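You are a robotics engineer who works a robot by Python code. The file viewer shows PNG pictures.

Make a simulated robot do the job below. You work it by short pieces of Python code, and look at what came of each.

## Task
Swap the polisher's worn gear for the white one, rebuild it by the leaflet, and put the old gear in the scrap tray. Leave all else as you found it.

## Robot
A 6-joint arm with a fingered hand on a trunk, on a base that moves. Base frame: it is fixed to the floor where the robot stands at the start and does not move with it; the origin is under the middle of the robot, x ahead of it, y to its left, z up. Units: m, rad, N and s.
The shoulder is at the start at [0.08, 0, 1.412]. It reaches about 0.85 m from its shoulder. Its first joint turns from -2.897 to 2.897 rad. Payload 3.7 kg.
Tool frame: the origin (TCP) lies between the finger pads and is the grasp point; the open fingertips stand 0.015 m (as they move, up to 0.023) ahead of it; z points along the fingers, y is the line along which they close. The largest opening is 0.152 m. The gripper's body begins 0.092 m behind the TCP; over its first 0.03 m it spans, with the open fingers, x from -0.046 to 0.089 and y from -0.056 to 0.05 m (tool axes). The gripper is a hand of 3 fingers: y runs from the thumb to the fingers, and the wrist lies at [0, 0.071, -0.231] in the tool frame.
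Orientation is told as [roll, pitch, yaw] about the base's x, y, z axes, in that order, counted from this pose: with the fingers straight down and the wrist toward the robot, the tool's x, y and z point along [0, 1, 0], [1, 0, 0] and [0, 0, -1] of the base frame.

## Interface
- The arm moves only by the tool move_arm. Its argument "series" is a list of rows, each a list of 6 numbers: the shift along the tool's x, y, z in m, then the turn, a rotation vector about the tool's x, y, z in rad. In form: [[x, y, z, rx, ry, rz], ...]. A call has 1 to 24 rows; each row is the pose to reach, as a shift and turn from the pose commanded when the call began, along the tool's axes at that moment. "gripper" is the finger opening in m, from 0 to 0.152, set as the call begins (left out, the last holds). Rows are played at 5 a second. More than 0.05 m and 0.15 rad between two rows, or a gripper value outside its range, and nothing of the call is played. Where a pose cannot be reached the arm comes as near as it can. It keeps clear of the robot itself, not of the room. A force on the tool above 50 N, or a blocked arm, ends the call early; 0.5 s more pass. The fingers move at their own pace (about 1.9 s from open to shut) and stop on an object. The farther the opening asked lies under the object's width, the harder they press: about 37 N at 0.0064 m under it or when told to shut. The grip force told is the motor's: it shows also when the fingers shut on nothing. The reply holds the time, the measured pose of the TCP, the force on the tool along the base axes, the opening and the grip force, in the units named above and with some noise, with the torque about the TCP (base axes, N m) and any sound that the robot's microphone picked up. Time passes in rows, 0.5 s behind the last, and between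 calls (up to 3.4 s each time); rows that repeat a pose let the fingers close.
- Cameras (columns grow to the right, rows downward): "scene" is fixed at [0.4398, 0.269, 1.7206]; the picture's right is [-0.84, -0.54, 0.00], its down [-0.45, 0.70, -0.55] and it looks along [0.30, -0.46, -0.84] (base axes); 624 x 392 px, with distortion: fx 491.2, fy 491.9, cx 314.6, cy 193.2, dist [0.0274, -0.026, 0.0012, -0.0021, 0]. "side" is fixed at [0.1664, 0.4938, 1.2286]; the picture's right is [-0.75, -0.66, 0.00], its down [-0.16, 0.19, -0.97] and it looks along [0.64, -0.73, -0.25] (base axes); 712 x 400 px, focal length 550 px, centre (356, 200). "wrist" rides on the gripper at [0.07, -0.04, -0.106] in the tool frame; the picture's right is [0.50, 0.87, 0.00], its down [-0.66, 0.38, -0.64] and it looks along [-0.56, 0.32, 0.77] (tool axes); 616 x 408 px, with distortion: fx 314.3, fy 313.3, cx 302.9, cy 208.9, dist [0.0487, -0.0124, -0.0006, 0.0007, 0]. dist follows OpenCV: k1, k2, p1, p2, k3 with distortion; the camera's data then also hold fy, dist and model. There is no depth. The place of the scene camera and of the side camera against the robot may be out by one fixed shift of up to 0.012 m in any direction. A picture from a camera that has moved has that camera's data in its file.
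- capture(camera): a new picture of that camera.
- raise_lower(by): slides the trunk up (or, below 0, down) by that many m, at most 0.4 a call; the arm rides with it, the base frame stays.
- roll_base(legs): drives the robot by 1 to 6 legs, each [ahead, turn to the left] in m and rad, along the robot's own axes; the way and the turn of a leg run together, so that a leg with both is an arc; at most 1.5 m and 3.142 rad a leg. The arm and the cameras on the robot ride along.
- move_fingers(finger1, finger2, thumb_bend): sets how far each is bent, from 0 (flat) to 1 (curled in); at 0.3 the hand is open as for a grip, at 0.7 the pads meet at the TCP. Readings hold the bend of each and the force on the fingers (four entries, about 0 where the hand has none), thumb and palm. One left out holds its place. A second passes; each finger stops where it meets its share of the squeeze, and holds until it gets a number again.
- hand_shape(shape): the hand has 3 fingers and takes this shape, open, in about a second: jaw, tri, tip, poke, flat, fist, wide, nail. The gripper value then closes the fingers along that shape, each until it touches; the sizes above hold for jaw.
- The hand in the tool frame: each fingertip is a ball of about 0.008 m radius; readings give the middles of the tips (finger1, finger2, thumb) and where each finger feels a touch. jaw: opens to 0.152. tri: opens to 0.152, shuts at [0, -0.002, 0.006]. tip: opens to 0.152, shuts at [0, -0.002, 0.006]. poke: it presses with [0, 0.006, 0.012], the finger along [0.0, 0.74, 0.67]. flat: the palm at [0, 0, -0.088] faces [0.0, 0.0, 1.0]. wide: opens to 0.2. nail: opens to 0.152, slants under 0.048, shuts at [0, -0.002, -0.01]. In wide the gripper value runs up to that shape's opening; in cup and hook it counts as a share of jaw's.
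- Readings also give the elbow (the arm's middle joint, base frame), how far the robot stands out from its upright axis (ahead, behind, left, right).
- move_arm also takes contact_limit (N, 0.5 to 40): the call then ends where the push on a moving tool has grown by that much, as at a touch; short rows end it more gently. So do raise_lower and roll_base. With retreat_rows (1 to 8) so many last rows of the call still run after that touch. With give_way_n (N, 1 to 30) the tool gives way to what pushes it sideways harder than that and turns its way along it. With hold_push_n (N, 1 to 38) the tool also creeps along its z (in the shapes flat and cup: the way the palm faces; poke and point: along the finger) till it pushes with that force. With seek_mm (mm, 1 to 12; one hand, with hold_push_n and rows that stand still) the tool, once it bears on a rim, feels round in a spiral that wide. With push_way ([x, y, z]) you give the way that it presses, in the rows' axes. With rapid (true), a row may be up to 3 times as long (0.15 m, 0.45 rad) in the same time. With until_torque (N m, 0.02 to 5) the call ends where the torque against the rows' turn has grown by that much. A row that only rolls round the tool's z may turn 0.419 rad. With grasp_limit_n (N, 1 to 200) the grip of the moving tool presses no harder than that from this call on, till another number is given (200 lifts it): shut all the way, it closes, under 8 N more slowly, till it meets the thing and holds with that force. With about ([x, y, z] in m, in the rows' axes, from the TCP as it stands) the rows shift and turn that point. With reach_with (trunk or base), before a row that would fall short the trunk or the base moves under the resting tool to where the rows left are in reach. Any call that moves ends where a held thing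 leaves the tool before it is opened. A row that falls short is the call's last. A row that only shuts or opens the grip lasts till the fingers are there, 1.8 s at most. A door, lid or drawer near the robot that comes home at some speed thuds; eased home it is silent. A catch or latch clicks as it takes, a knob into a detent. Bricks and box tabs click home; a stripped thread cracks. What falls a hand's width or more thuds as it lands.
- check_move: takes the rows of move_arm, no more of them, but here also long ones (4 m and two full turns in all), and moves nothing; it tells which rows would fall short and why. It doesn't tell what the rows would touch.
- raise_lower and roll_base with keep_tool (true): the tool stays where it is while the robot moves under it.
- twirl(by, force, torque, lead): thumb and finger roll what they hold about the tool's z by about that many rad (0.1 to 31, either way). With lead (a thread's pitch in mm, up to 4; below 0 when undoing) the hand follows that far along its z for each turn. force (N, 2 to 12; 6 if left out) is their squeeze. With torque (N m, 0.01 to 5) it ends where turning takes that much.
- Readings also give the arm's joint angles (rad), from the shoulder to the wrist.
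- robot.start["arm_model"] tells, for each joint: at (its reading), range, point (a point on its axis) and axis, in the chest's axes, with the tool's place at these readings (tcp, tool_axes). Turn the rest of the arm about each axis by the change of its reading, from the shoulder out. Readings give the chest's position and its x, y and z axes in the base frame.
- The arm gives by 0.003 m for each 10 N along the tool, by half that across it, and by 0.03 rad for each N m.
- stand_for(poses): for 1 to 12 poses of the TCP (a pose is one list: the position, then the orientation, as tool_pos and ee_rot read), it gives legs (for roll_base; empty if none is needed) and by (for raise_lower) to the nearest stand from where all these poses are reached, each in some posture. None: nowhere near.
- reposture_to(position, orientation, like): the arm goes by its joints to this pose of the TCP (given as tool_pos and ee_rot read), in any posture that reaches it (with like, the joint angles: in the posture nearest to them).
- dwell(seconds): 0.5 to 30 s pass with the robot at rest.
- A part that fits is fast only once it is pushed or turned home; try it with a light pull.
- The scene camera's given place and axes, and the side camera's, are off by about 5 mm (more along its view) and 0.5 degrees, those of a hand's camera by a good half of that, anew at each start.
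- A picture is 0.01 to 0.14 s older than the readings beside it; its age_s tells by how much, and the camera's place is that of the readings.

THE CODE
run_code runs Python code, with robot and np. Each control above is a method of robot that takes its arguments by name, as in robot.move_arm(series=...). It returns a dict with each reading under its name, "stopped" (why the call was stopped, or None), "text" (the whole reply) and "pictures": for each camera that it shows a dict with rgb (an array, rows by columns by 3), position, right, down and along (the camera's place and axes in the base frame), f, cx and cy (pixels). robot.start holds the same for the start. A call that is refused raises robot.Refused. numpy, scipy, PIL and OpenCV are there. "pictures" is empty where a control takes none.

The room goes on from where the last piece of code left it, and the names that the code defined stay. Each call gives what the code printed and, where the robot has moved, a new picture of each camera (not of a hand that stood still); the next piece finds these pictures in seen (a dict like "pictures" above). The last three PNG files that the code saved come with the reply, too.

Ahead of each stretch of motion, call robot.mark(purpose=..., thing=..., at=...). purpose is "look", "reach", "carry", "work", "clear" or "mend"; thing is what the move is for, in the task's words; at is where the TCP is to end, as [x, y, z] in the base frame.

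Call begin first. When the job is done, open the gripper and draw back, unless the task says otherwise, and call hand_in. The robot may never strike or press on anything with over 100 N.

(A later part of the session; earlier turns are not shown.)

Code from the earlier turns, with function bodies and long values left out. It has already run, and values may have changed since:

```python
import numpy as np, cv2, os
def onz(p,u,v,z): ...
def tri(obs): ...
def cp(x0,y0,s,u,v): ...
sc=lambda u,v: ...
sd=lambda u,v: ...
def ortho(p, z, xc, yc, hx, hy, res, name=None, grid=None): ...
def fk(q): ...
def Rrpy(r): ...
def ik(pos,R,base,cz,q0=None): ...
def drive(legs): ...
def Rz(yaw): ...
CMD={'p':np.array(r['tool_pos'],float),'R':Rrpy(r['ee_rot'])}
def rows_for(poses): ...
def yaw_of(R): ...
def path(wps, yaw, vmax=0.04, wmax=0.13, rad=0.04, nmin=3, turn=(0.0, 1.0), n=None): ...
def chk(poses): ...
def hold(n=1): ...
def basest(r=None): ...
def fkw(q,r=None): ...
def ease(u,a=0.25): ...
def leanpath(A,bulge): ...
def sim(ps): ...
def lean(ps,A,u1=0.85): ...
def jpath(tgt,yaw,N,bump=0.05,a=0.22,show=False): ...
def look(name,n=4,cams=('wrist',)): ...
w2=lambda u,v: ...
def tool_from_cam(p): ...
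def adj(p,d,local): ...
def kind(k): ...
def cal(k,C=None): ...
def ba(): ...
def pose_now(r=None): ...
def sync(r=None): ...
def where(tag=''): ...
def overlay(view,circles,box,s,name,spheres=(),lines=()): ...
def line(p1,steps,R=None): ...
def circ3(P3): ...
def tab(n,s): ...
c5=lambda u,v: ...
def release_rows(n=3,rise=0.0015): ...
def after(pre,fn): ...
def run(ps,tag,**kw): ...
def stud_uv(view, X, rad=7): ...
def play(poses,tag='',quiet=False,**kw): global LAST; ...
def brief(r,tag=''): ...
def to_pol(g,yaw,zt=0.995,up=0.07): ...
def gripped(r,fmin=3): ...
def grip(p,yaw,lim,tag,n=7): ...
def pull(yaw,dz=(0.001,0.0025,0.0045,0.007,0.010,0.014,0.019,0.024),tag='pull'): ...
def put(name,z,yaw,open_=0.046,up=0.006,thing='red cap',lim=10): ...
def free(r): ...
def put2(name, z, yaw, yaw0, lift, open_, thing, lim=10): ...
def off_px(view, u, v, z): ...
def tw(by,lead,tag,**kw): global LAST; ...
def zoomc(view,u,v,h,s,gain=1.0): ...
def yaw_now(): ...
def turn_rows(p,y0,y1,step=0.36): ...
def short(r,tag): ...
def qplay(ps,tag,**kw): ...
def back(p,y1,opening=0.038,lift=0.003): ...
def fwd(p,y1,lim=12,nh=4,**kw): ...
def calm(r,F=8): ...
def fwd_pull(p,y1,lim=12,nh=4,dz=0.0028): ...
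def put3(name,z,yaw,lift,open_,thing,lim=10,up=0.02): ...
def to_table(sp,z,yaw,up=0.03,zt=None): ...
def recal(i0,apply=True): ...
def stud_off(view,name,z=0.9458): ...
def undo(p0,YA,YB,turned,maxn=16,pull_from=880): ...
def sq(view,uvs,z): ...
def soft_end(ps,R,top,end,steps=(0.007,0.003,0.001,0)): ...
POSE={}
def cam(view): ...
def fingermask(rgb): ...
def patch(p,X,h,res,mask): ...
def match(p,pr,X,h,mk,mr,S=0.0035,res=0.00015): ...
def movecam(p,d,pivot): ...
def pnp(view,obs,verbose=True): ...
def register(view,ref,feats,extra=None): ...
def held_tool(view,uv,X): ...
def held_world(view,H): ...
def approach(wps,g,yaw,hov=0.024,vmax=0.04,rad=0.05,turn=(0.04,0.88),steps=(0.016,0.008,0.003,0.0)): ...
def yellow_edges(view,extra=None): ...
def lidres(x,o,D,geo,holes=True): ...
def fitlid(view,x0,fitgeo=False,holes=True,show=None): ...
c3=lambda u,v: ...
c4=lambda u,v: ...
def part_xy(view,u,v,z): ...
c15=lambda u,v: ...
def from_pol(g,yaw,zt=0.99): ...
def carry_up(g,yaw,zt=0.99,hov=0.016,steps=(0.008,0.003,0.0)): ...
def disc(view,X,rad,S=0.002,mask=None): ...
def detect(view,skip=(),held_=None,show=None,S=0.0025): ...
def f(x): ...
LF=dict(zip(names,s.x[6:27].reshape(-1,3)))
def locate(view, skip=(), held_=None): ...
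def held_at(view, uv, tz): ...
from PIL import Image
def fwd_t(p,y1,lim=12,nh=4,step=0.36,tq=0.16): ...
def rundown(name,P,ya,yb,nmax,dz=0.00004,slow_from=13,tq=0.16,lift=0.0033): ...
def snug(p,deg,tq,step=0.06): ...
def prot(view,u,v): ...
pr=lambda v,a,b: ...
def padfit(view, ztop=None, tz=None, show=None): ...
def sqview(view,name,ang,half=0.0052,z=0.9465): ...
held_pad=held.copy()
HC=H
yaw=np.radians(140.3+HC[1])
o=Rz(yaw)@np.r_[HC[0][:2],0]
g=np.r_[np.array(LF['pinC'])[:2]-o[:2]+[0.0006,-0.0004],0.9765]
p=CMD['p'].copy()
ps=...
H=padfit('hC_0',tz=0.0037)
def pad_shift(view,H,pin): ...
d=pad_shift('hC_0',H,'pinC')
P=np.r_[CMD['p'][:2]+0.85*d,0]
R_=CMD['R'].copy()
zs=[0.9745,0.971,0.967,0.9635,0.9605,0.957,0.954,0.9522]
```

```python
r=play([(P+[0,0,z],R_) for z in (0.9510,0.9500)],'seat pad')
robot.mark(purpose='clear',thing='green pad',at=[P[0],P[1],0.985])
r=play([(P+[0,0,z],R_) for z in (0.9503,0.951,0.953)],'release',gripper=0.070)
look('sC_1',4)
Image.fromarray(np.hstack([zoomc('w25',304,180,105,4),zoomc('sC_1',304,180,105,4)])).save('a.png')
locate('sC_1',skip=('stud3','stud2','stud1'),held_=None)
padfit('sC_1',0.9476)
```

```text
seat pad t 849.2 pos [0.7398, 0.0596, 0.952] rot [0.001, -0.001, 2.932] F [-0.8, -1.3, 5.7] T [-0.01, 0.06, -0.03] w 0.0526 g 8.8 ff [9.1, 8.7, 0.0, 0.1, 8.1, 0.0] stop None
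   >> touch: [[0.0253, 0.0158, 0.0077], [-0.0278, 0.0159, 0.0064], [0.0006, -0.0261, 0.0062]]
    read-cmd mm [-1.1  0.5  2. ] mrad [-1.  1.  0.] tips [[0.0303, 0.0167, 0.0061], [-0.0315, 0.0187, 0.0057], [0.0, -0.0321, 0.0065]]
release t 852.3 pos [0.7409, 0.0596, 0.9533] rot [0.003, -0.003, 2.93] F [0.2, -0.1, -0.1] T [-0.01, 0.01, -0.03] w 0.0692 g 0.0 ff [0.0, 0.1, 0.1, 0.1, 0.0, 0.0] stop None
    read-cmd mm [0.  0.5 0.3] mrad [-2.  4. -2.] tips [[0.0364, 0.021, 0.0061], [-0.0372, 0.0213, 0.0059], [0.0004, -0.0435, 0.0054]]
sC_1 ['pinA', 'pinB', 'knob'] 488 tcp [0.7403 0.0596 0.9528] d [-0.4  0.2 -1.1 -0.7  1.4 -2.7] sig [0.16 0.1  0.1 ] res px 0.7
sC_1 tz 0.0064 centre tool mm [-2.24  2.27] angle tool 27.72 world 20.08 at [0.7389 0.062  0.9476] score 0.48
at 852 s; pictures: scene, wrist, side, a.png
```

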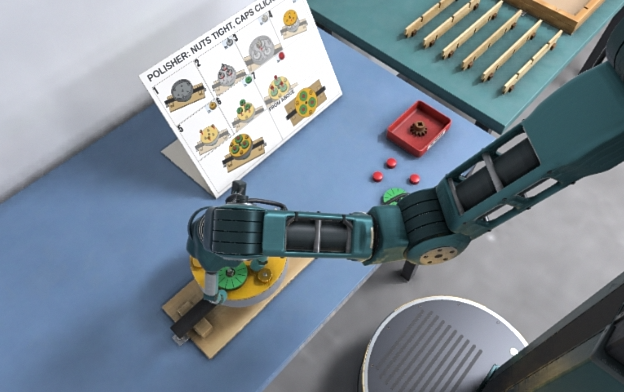

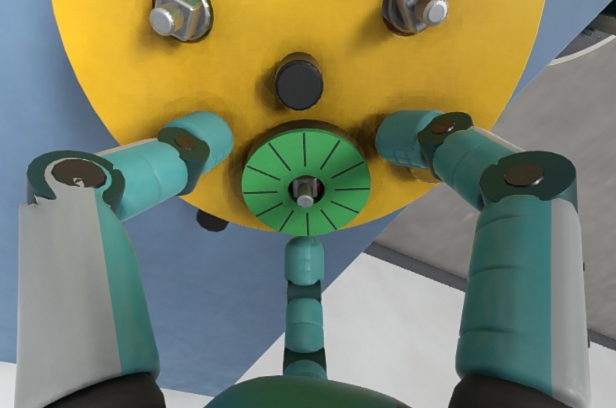

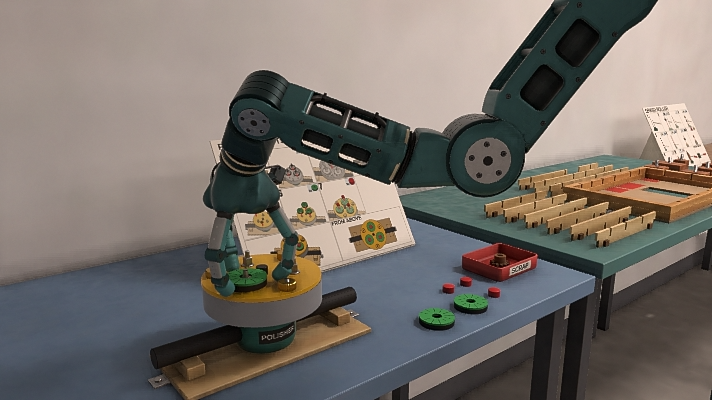

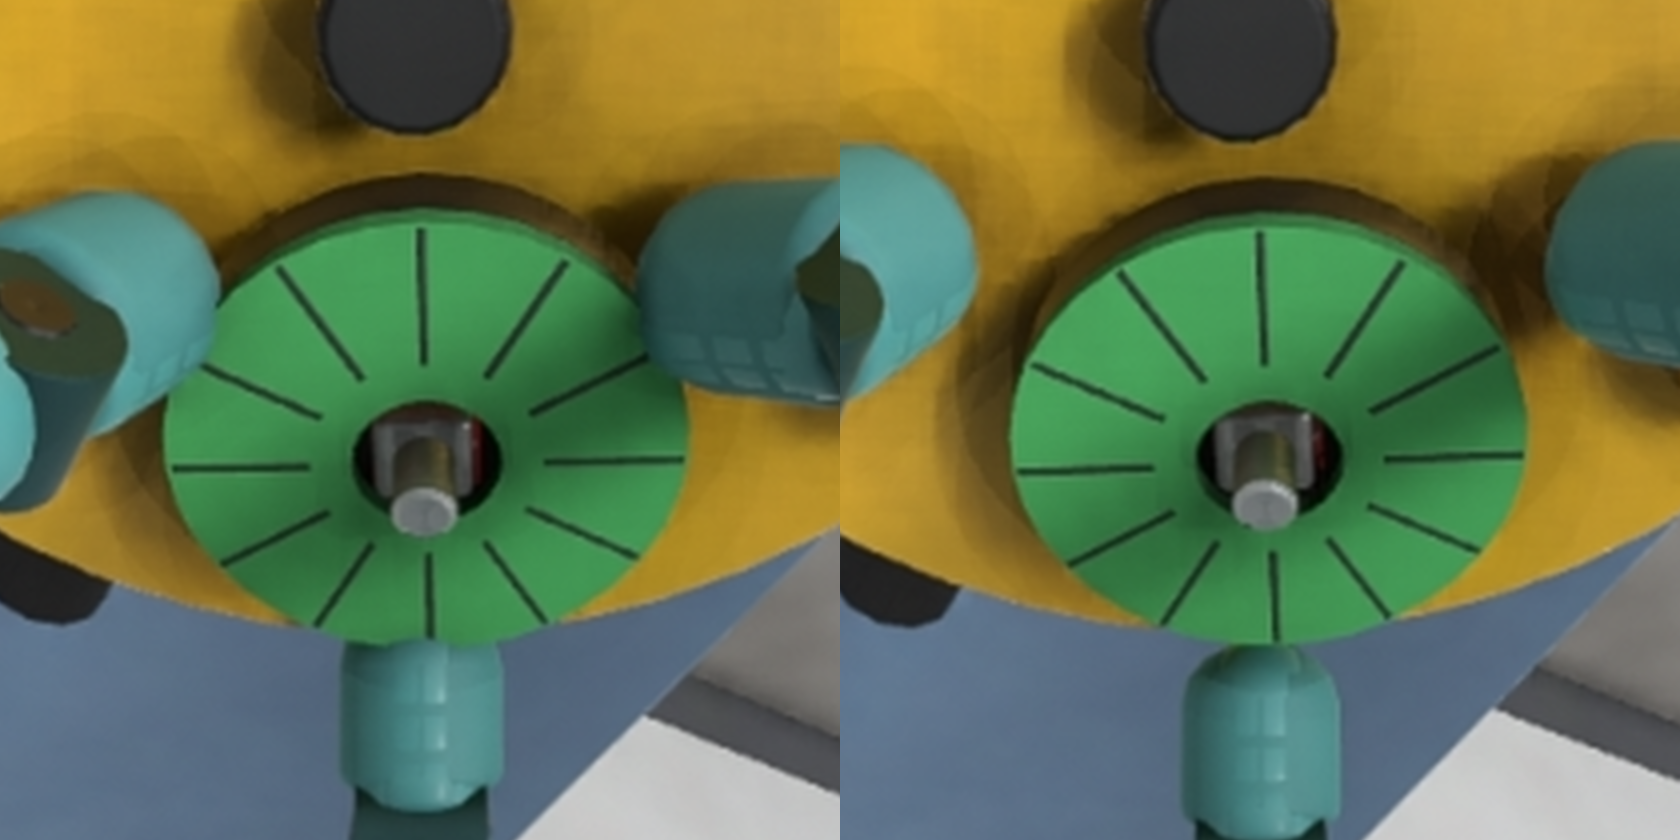

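```python
g=np.array([0.5995,-0.2115,0.8350]);p=CMD['p'].copy()
robot.mark(purpose='reach',thing='green pad',at=g.tolist())
ps=approach([[p[0],p[1],0.990],[0.645,-0.09,0.988],[g[0],g[1],g[2]+0.07]],g,np.radians(135),rad=0.03,turn=(0.2,0.88))
print(np.array([q[0] for q in ps])[:7])
r=run(ps,'to padA')
look('gA_0',4)
c,at,Xp,aw=padfit('gA_0',0.831)
```

```text
[[ 0.7409  0.0591  0.9581]
 [ 0.7408  0.059   0.9732]
 [ 0.7315  0.0445  0.9887]
 [ 0.7124  0.0148  0.9894]
 [ 0.691  -0.0186  0.989 ]
 [ 0.6695 -0.0519  0.9885]
 [ 0.649  -0.0855  0.9853]]
n 18 err 0.0 q6min -1.8 q7 -2.42 -2.05 elbow 1.46 step 0.04 0.084
to padA t 856.2 pos [0.5995, -0.2119, 0.837] rot [-0.001, 0.001, 2.36] F [0.5, 0.5, -0.7] T [-0.04, 0.03, 0.0] w 0.0693 g 0.1 ff [0.0, 0.0, 0.0, 0.0, 0.0, 0.0] stop None
    read-cmd mm [ 0.  -0.4  2. ] mrad [ 0. -1.  4.] tips [[0.0364, 0.021, 0.0061], [-0.0372, 0.0213, 0.0059], [0.0004, -0.0435, 0.0054]]
gA_0 tz 0.0053 centre tool mm [-0.17 -0.13] angle tool 1.00 world 14.13 at [ 0.5991 -0.2115  0.831 ] score 0.48
at 856 s; pictures: scene, wrist, side
```

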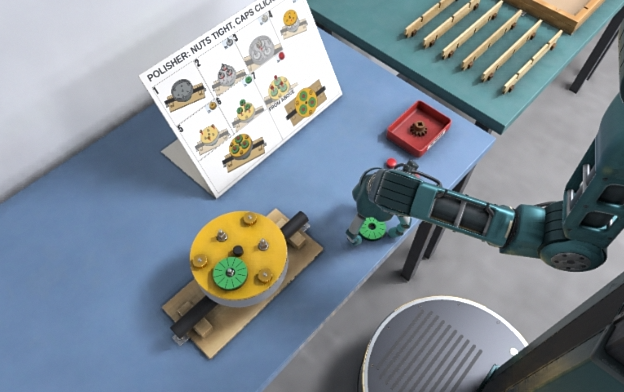

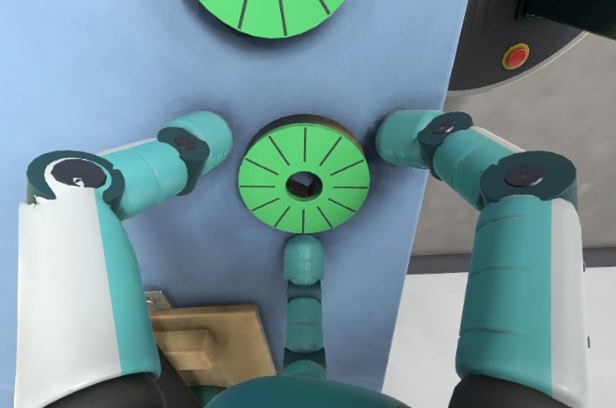

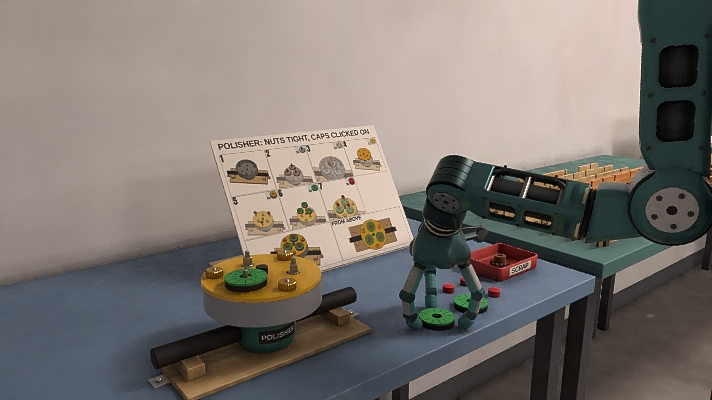

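```python
p=CMD['p']+[0,0,-0.0030]
r=play([(p,CMD['R'])],'down')
if r['contact_force'][2]<1.5:
    p=p+[0,0,-0.0006]
r=play([(p,CMD['R'])]*4,'grip padA',gripper=0.0,grasp_limit_n=9)
look('gA_1',4)
HA=padfit('gA_1',0.831)
Image.fromarray(np.hstack([zoomc('gC_4',304,180,105,4),zoomc('gA_1',304,180,105,4)])).save('a.png')
```

```text
down t 856.6 pos [0.5985, -0.2109, 0.8354] rot [-0.001, 0.001, 2.36] F [-0.5, -0.5, 5.2] T [0.06, 0.1, 0.06] w 0.0699 g 0.1 ff [2.8, 2.6, 0.0, 0.1, 0.1, 0.0] stop None
   >> touch: [[0.0364, 0.021, 0.0156], [-0.0372, 0.0214, 0.0151], -]
    read-cmd mm [-1.   0.6  3.4] mrad [ 0. -1.  4.] tips [[0.0364, 0.021, 0.0061], [-0.0372, 0.0213, 0.0059], [0.0004, -0.0435, 0.0054]]
grip padA t 857.9 pos [0.5983, -0.2107, 0.8355] rot [0.002, -0.004, 2.361] F [-0.5, 0.3, 6.1] T [0.06, 0.08, -0.01] w 0.0535 g 9.1 ff [7.0, 6.3, 0.0, 0.0, 4.2, 0.0] stop None
   >> mean force: [-1.13, 0.46, 6.16]
   >> touch: [[0.0289, 0.0168, 0.0112], [-0.028, 0.0158, 0.01], [0.0001, -0.0255, 0.0064]]
    read-cmd mm [-1.2  0.8  3.5] mrad [1. 4. 5.] tips [[0.0321, 0.0191, 0.0059], [-0.0315, 0.0178, 0.0057], [-0.0002, -0.032, 0.0057]]
gA_1 tz 0.0035 centre tool mm [0.95 2.6 ] angle tool 1.67 world 13.50 at [ 0.5957 -0.2097  0.831 ] score 0.48
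at 858 s; pictures: scene, wrist, side, a.png
```

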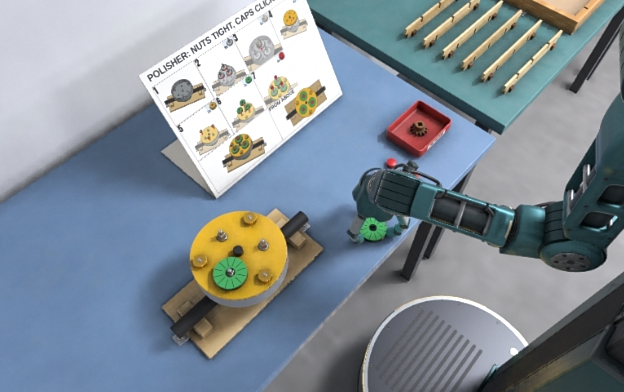

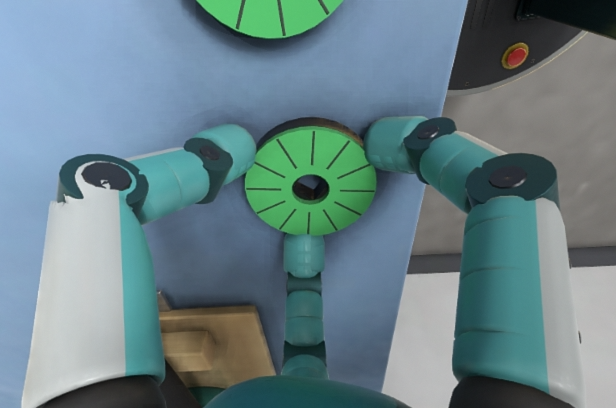

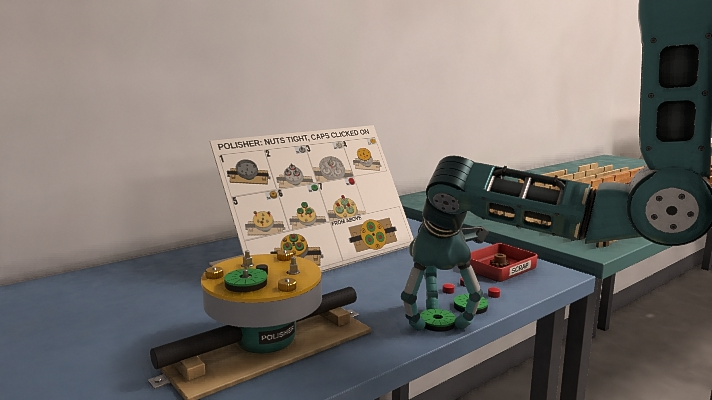

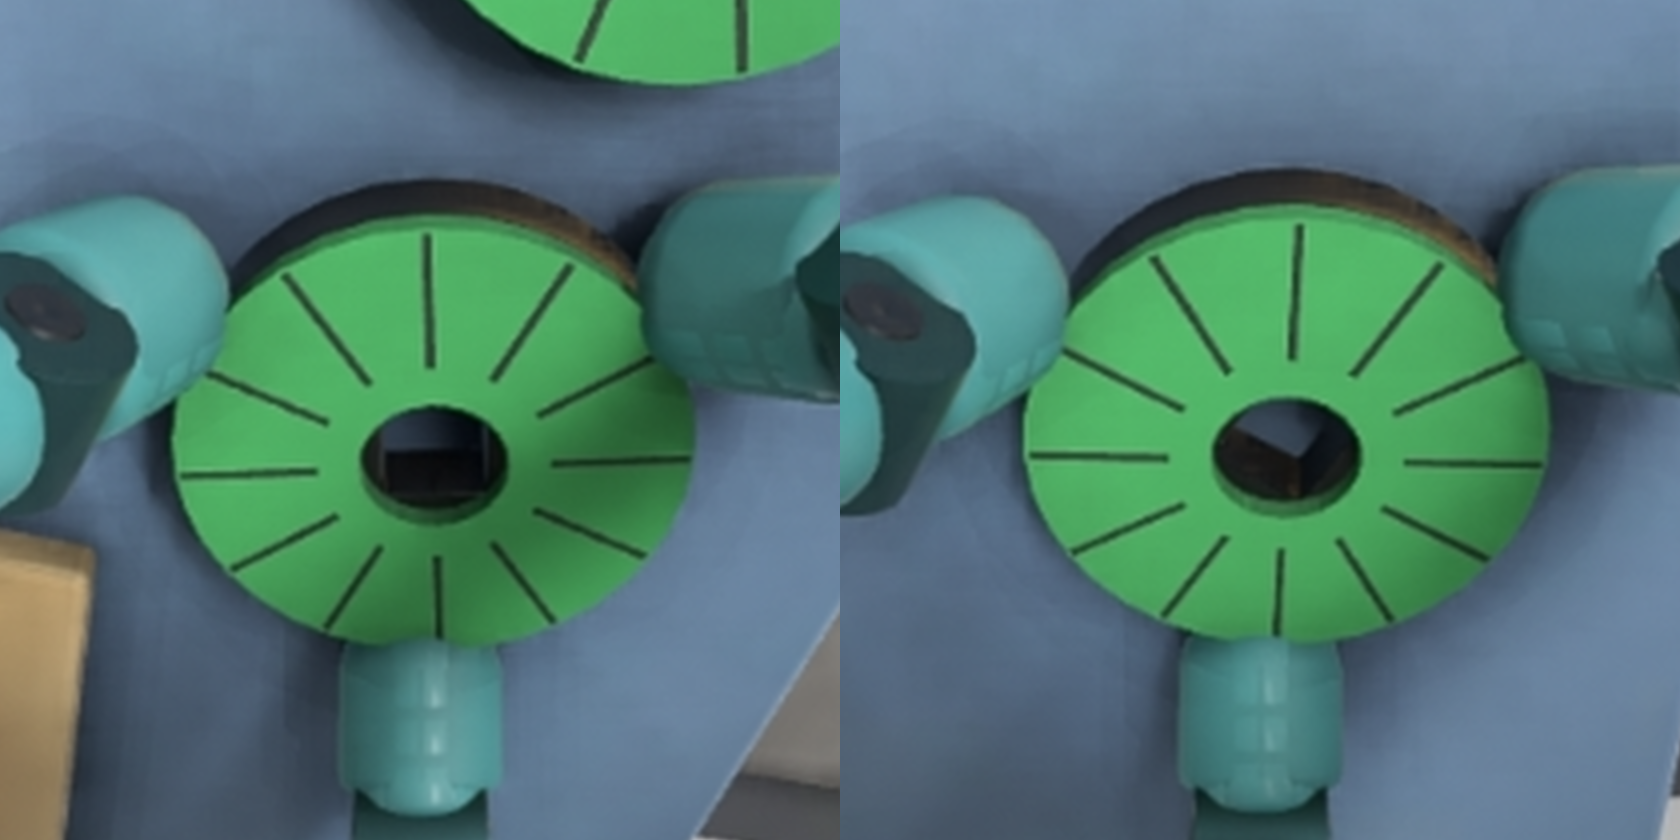

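```python
p=CMD['p'].copy()
robot.mark(purpose='carry',thing='green pad',at=[0.7992,0.0101,0.951])
r=play([(p+[0,0,d],CMD['R']) for d in (0.0015,0.0025,0.004,0.008,0.014)],'lift padA')
look('gA_2',3)
HA=padfit('gA_2',tz=0.004)
Image.fromarray(np.hstack([zoomc('gA_1',304,180,105,4),zoomc('gA_2',304,180,105,4)])).save('a.png')
```

```text
lift padA t 859.3 pos [0.5983, -0.2097, 0.8461] rot [0.0, 0.0, 2.359] F [-0.4, 0.8, -0.1] T [-0.01, -0.02, -0.02] w 0.052 g 9.2 ff [7.6, 7.3, 0.0, 0.1, 8.0, 0.0] stop None
   >> touch: [[0.0277, 0.0164, 0.0066], [-0.0247, 0.0153, 0.0069], [0.0006, -0.0258, 0.0058]]
    read-cmd mm [-1.2  1.8  0.1] mrad [0. 0. 3.] tips [[0.0316, 0.0176, 0.0058], [-0.0315, 0.0178, 0.0057], [-0.0003, -0.0307, 0.0062]]
gA_2 tz 0.0040 centre tool mm [1.03 2.96] angle tool 2.05 world 13.23 at [ 0.596  -0.2092  0.8427] score 0.48
at 859 s; pictures: scene, wrist, side, a.png
```

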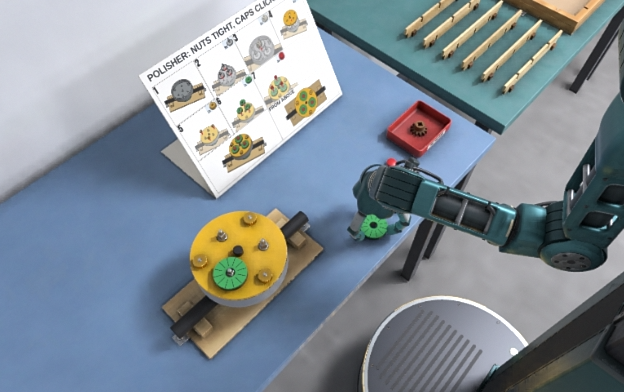

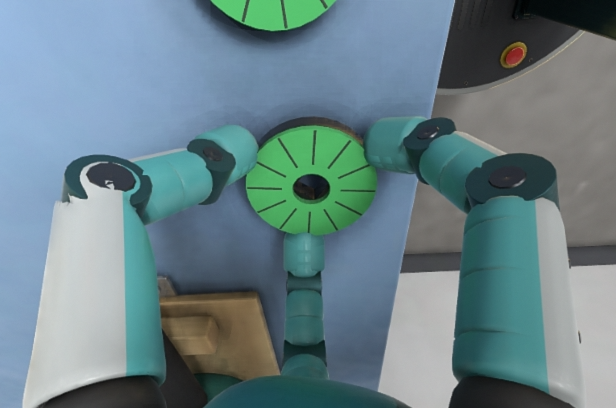

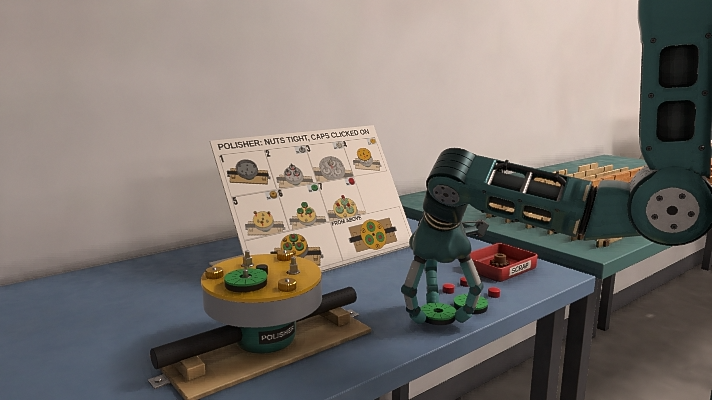

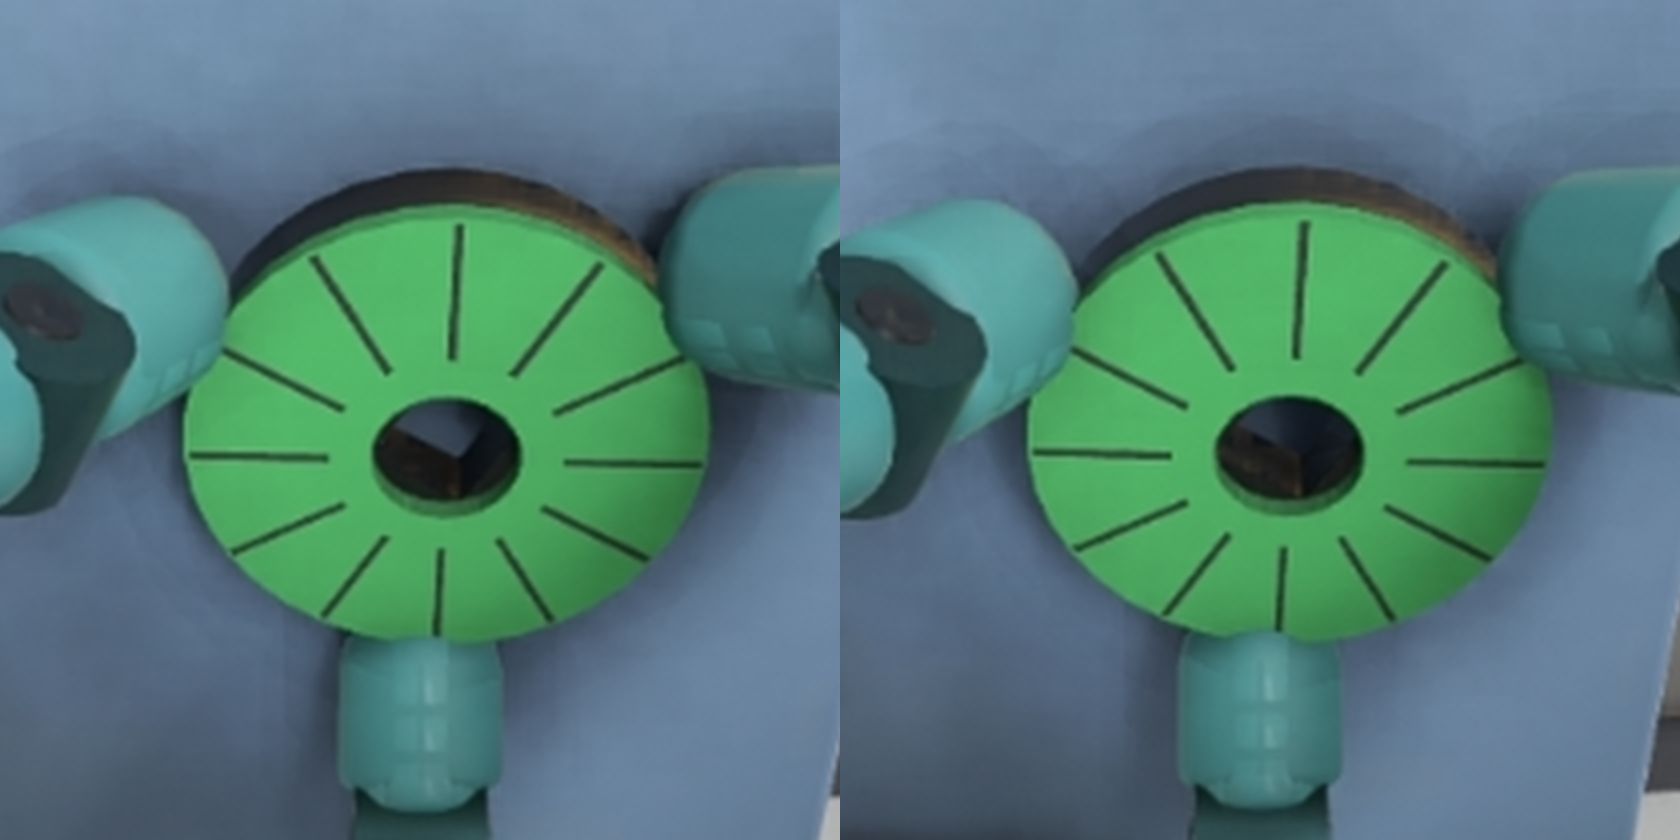

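```python
yaw=np.radians(169.3+HA[1])
o=Rz(yaw)@np.r_[HA[0][:2],0]
g=np.r_[np.array(LF['pinA'])[:2]-o[:2]+[0.0003,-0.0006],0.9765];print(np.degrees(yaw),g)
p=CMD['p'].copy()
ps=approach([p+[0,0,0.07],[0.675,-0.125,0.988],[g[0],g[1],0.993]],g,yaw,hov=0.007,rad=0.04,steps=(0.003,0.0),turn=(0.1,0.9),vmax=0.036)
r=run(ps,'carry padA')
look('hA_0',5,cams=('wrist',))
Image.fromarray(zoomc('hA_0',304,180,105,4)).save('a.png')
locate('hA_0',skip=('stud3','stud2','stud1','pinA'),held_=held_pad)
H=padfit('hA_0',tz=0.004)
d=pad_shift('hA_0',H,'pinA')
```

```text
171.34652247519384 [0.8026 0.01   0.9765]
n 18 err 0.0 q6min -1.73 q7 -2.54 -2.08 elbow 1.41 step 0.034 0.069
carry padA t 863.3 pos [0.8029, 0.0108, 0.9765] rot [-0.003, -0.005, 2.988] F [-0.4, 0.5, -0.6] T [0.0, 0.01, 0.01] w 0.0515 g 8.8 ff [7.5, 7.0, 0.0, 0.1, 7.8, 0.0] stop None
   >> touch: [[0.0266, 0.0157, 0.0076], [-0.0251, 0.0155, 0.0076], [0.0013, -0.0257, 0.0057]]
    read-cmd mm [0.3 0.8 0. ] mrad [ 4.  4. -3.] tips [[0.0316, 0.0176, 0.0058], [-0.0315, 0.0178, 0.0057], [-0.0003, -0.0307, 0.0062]]
hA_0 ['pinC'] 543 tcp [0.8025 0.0113 0.9753] d [ 0.7  1.1 -0.3 -3.2  1.3 -1.4] sig [0.19 0.27 0.27] res px 0.4
hA_0 tz 0.0040 centre tool mm [1.28 2.79] angle tool 2.05 world 19.26 at [0.7988 0.0094 0.9716] score 0.47
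pad at [0.7995 0.0104 0.9753] shift [-0.0003 -0.0004]
at 863 s; pictures: scene, wrist, side, a.png
```

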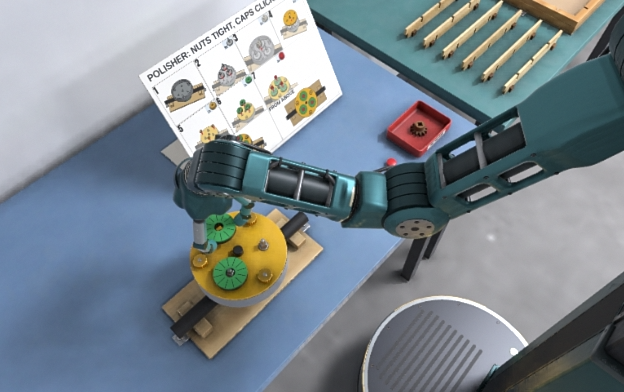

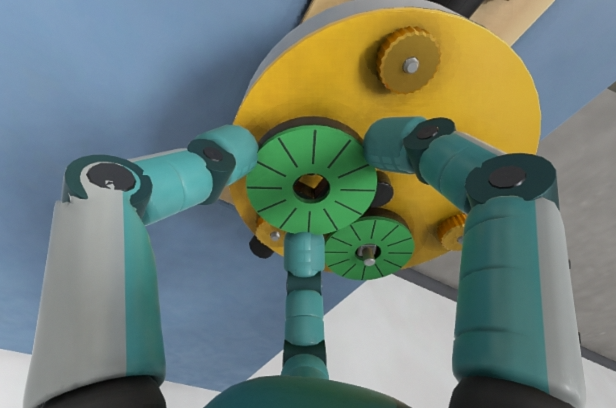

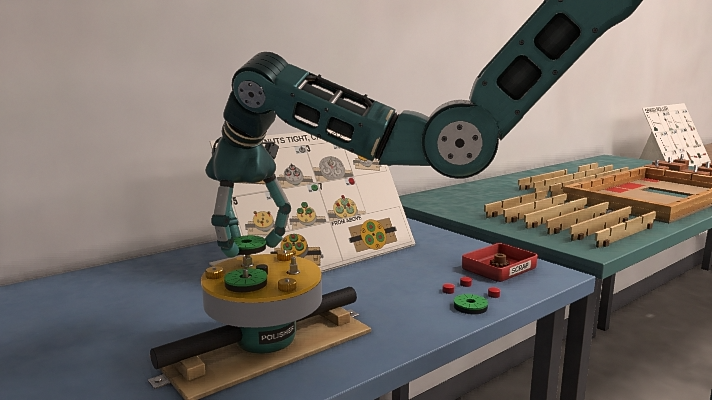

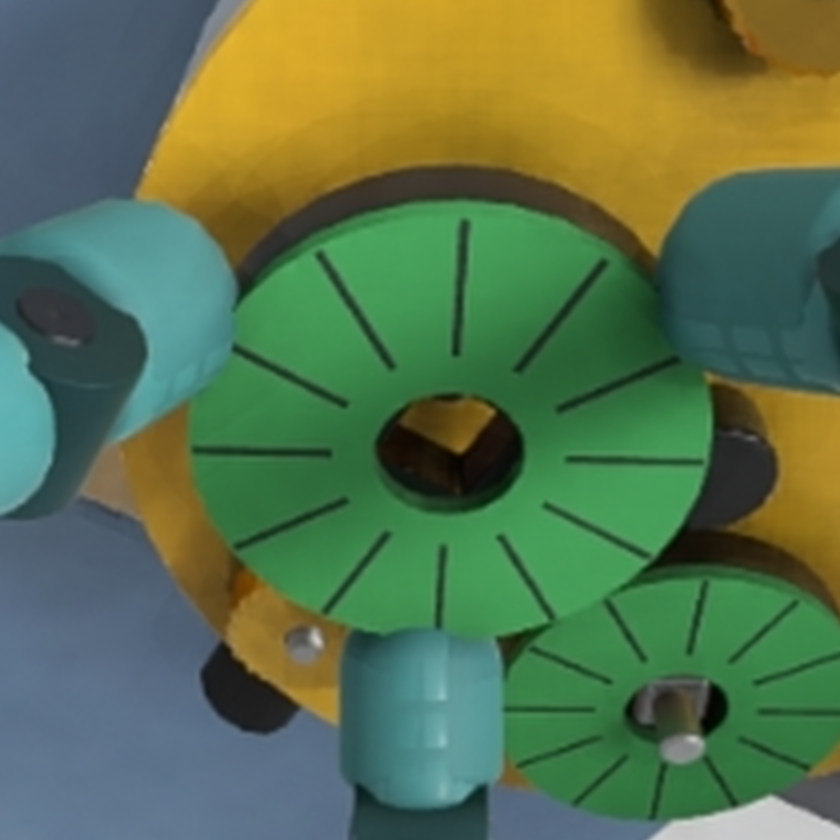

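```python
P=np.r_[CMD['p'][:2]+0.6*d,0];R_=CMD['R'].copy()
zs=[0.9745,0.971,0.967,0.9635,0.9605,0.957,0.954,0.9522,0.9512]
r=play([(P+[0,0,z],R_) for z in zs],'lower pad',contact_limit=4)
look('sA_0',4,cams=('wrist',))
Image.fromarray(np.hstack([zoomc('w23',304,180,105,4),zoomc('sA_0',304,180,105,4)])).save('a.png')
```

```text
lower pad t 865.4 pos [0.8035, 0.0104, 0.9512] rot [-0.003, -0.005, 2.988] F [-0.8, 0.6, 1.1] T [0.02, 0.04, -0.03] w 0.0515 g 9.2 ff [7.7, 7.9, 0.0, 0.0, 7.9, 0.1] stop None
   >> touch: [[0.0267, 0.0159, 0.0071], [-0.0255, 0.0142, 0.0068], [0.0006, -0.0259, 0.0057]]
    read-cmd mm [1.1 0.6 0. ] mrad [ 4.  4. -3.] tips [[0.0316, 0.0176, 0.0058], [-0.0315, 0.0178, 0.0057], [-0.0003, -0.0307, 0.0062]]
at 865 s; pictures: scene, wrist, side, a.png
```

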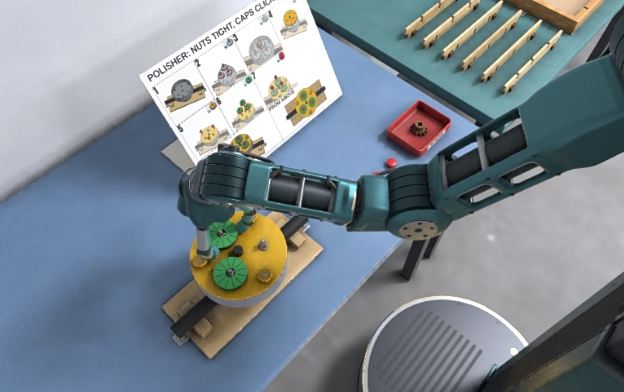

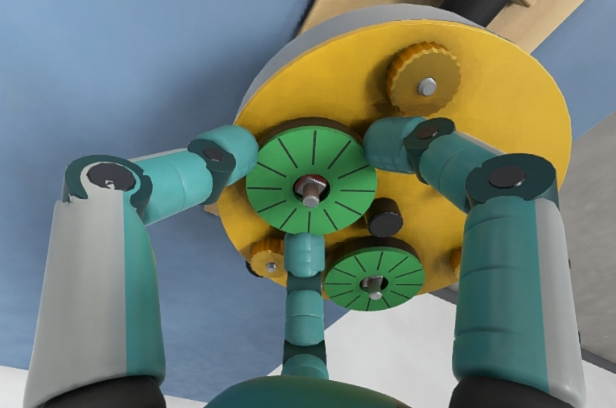

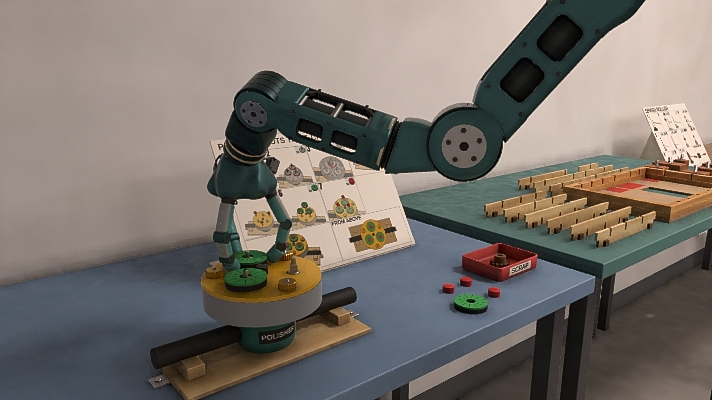

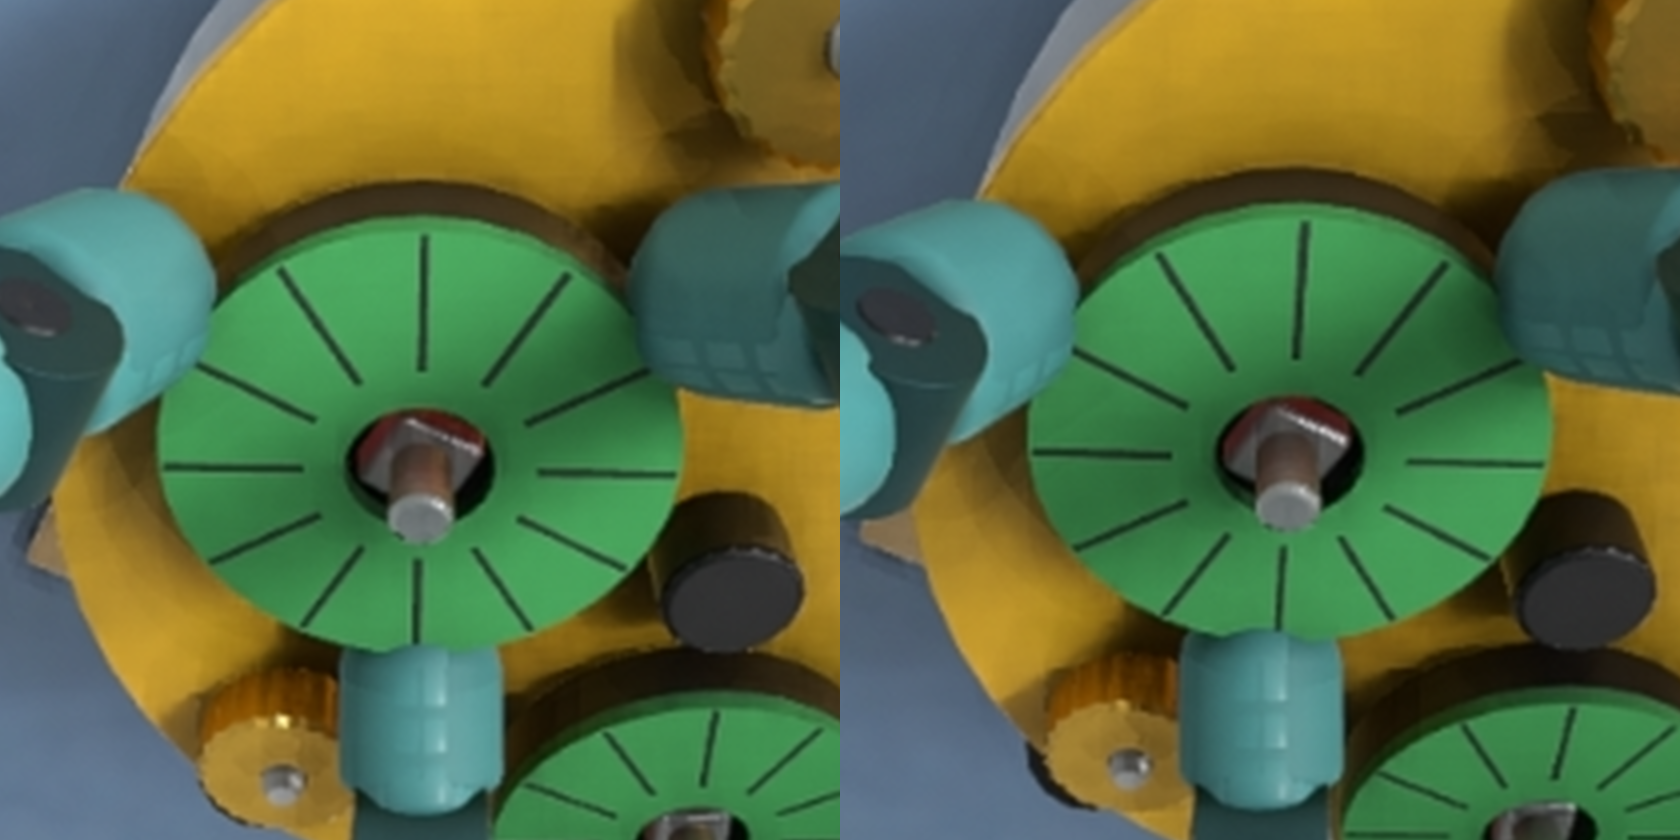

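```python
robot.mark(purpose='clear',thing='green pad',at=[P[0],P[1],0.985])
r=play([(P+[0,0,z],R_) for z in (0.9512,0.9518,0.9535)],'release',gripper=0.070)
look('sA_1',3)
assert free(r) and calm(r)
g=np.array([0.5858,-0.2996,0.8342]);p=CMD['p'].copy()
robot.mark(purpose='reach',thing='green pad',at=g.tolist())
ps=approach([[p[0],p[1],0.990],[0.675,-0.135,0.986],[g[0],g[1],g[2]+0.07]],g,np.radians(135),rad=0.03,turn=(0.2,0.88),steps=(0.016,0.008,0.003,0.001,0.0))
print(np.array([q[0] for q in ps])[:7])
r=run(ps,'to padB')
look('gB_0',4)
c,at,Xp,aw=padfit('gB_0',0.831)
```

```text
release t 867.1 pos [0.8014, 0.0093, 0.9528] rot [-0.003, -0.005, 2.988] F [0.2, 0.2, 0.3] T [-0.03, -0.02, -0.01] w 0.0702 g 0.1 ff [0.1, 0.1, 0.1, 0.0, 0.0, 0.1] stop None
    read-cmd mm [-1.  -0.5 -0.7] mrad [ 4.  4. -3.] tips [[0.0385, 0.0219, 0.0058], [-0.0381, 0.0221, 0.006], [-0.0003, -0.0428, 0.006]]
[[ 0.8024  0.0098  0.9575]
 [ 0.8024  0.0098  0.9694]
 [ 0.7967  0.0033  0.9859]
 [ 0.7785 -0.0173  0.9893]
 [ 0.755  -0.0441  0.9885]
 [ 0.73   -0.0725  0.9877]
 [ 0.7049 -0.101   0.9869]]
n 22 err 0.0 q6min -1.69 q7 -2.59 -2.42 elbow 1.36 step 0.038 0.076
to padB t 871.7 pos [0.5849, -0.2996, 0.8357] rot [0.002, -0.004, 2.356] F [-0.7, -0.2, 0.5] T [0.01, 0.0, 0.01] w 0.0702 g 0.0 ff [0.0, 0.8, 0.0, 0.0, 0.0, 0.1] stop None
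   >> touch: [-, [-0.0396, 0.0203, 0.0159], -]
    read-cmd mm [-0.9  0.   1.5] mrad [ 1.  4. -0.] tips [[0.0385, 0.0219, 0.0058], [-0.0381, 0.0221, 0.006], [-0.0003, -0.0428, 0.006]]
gB_0 tz 0.0051 centre tool mm [-1.47 -0.16] angle tool 21.93 world 23.09 at [ 0.5857 -0.2983  0.831 ] score 0.48
at 872 s; pictures: scene, wrist, side
```

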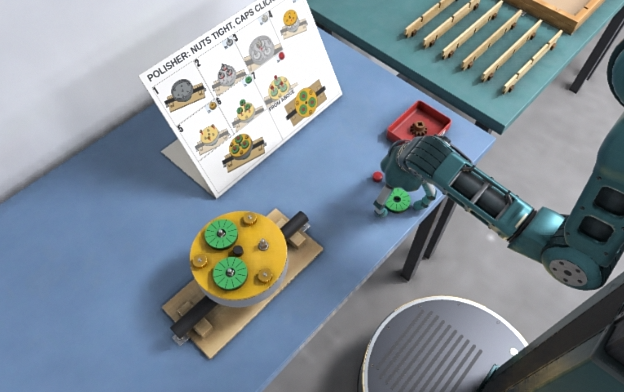

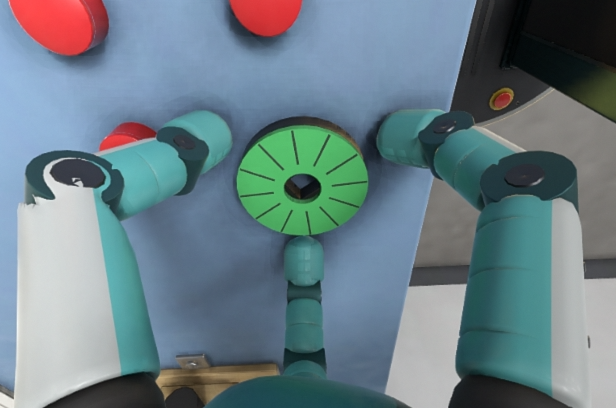

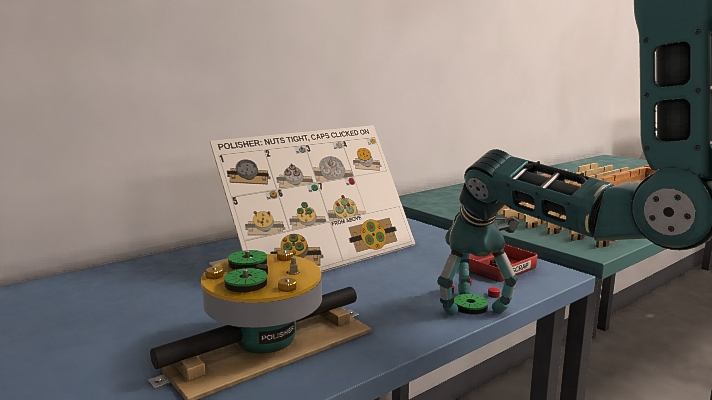

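```python
p=CMD['p']+[0.0003,0.0006,-0.0014]
r=play([(p,CMD['R'])]*4,'grip padB',gripper=0.0,grasp_limit_n=9)
look('gB_1',2)
assert gripped(r,3)
robot.mark(purpose='carry',thing='green pad',at=[0.7251,-0.0157,0.951])
r=play([(p+[0,0,d],CMD['R']) for d in (0.0015,0.004,0.008,0.014)],'lift padB')
look('gB_2',3)
HB=padfit('gB_2',tz=0.004)
Image.fromarray(np.hstack([zoomc('gB_1',304,180,105,4),zoomc('gB_2',304,180,105,4)])).save('a.png')
```

```text
grip padB t 873.0 pos [0.5854, -0.299, 0.8362] rot [-0.002, -0.002, 2.355] F [-0.2, -0.1, 4.9] T [0.01, -0.04, -0.01] w 0.0532 g 8.9 ff [3.2, 3.3, 0.1, 0.0, 4.1, 0.0] stop None
   >> mean force: [-0.22, 0.21, 5.71]
   >> touch: [[0.0291, 0.0157, 0.0099], [-0.0288, 0.0168, 0.0103], [0.0, -0.0304, 0.0112]]
    read-cmd mm [-0.7  0.   3.4] mrad [ 3. -0. -1.] tips [[0.0324, 0.0173, 0.006], [-0.0317, 0.0197, 0.0058], [-0.0003, -0.0331, 0.006]]
lift padB t 874.1 pos [0.584, -0.299, 0.8483] rot [0.0, -0.003, 2.355] F [0.5, 0.1, -0.3] T [0.05, 0.0, 0.01] w 0.0529 g 8.8 ff [7.4, 7.2, 0.1, 0.0, 8.2, 0.1] stop None
   >> touch: [[0.0255, 0.0148, 0.0054], [-0.0275, 0.0149, 0.0066], [-0.0004, -0.0256, 0.0063]]
    read-cmd mm [-2.1  0.   1.5] mrad [ 2.  2. -1.] tips [[0.0315, 0.0184, 0.0053], [-0.0322, 0.0186, 0.0052], [0.0001, -0.0324, 0.0066]]
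gB_2 tz 0.0040 centre tool mm [-0.42  2.98] angle tool 21.89 world 23.05 at [ 0.5838 -0.2958  0.8443] score 0.48
at 874 s; pictures: scene, wrist, side, a.png
```

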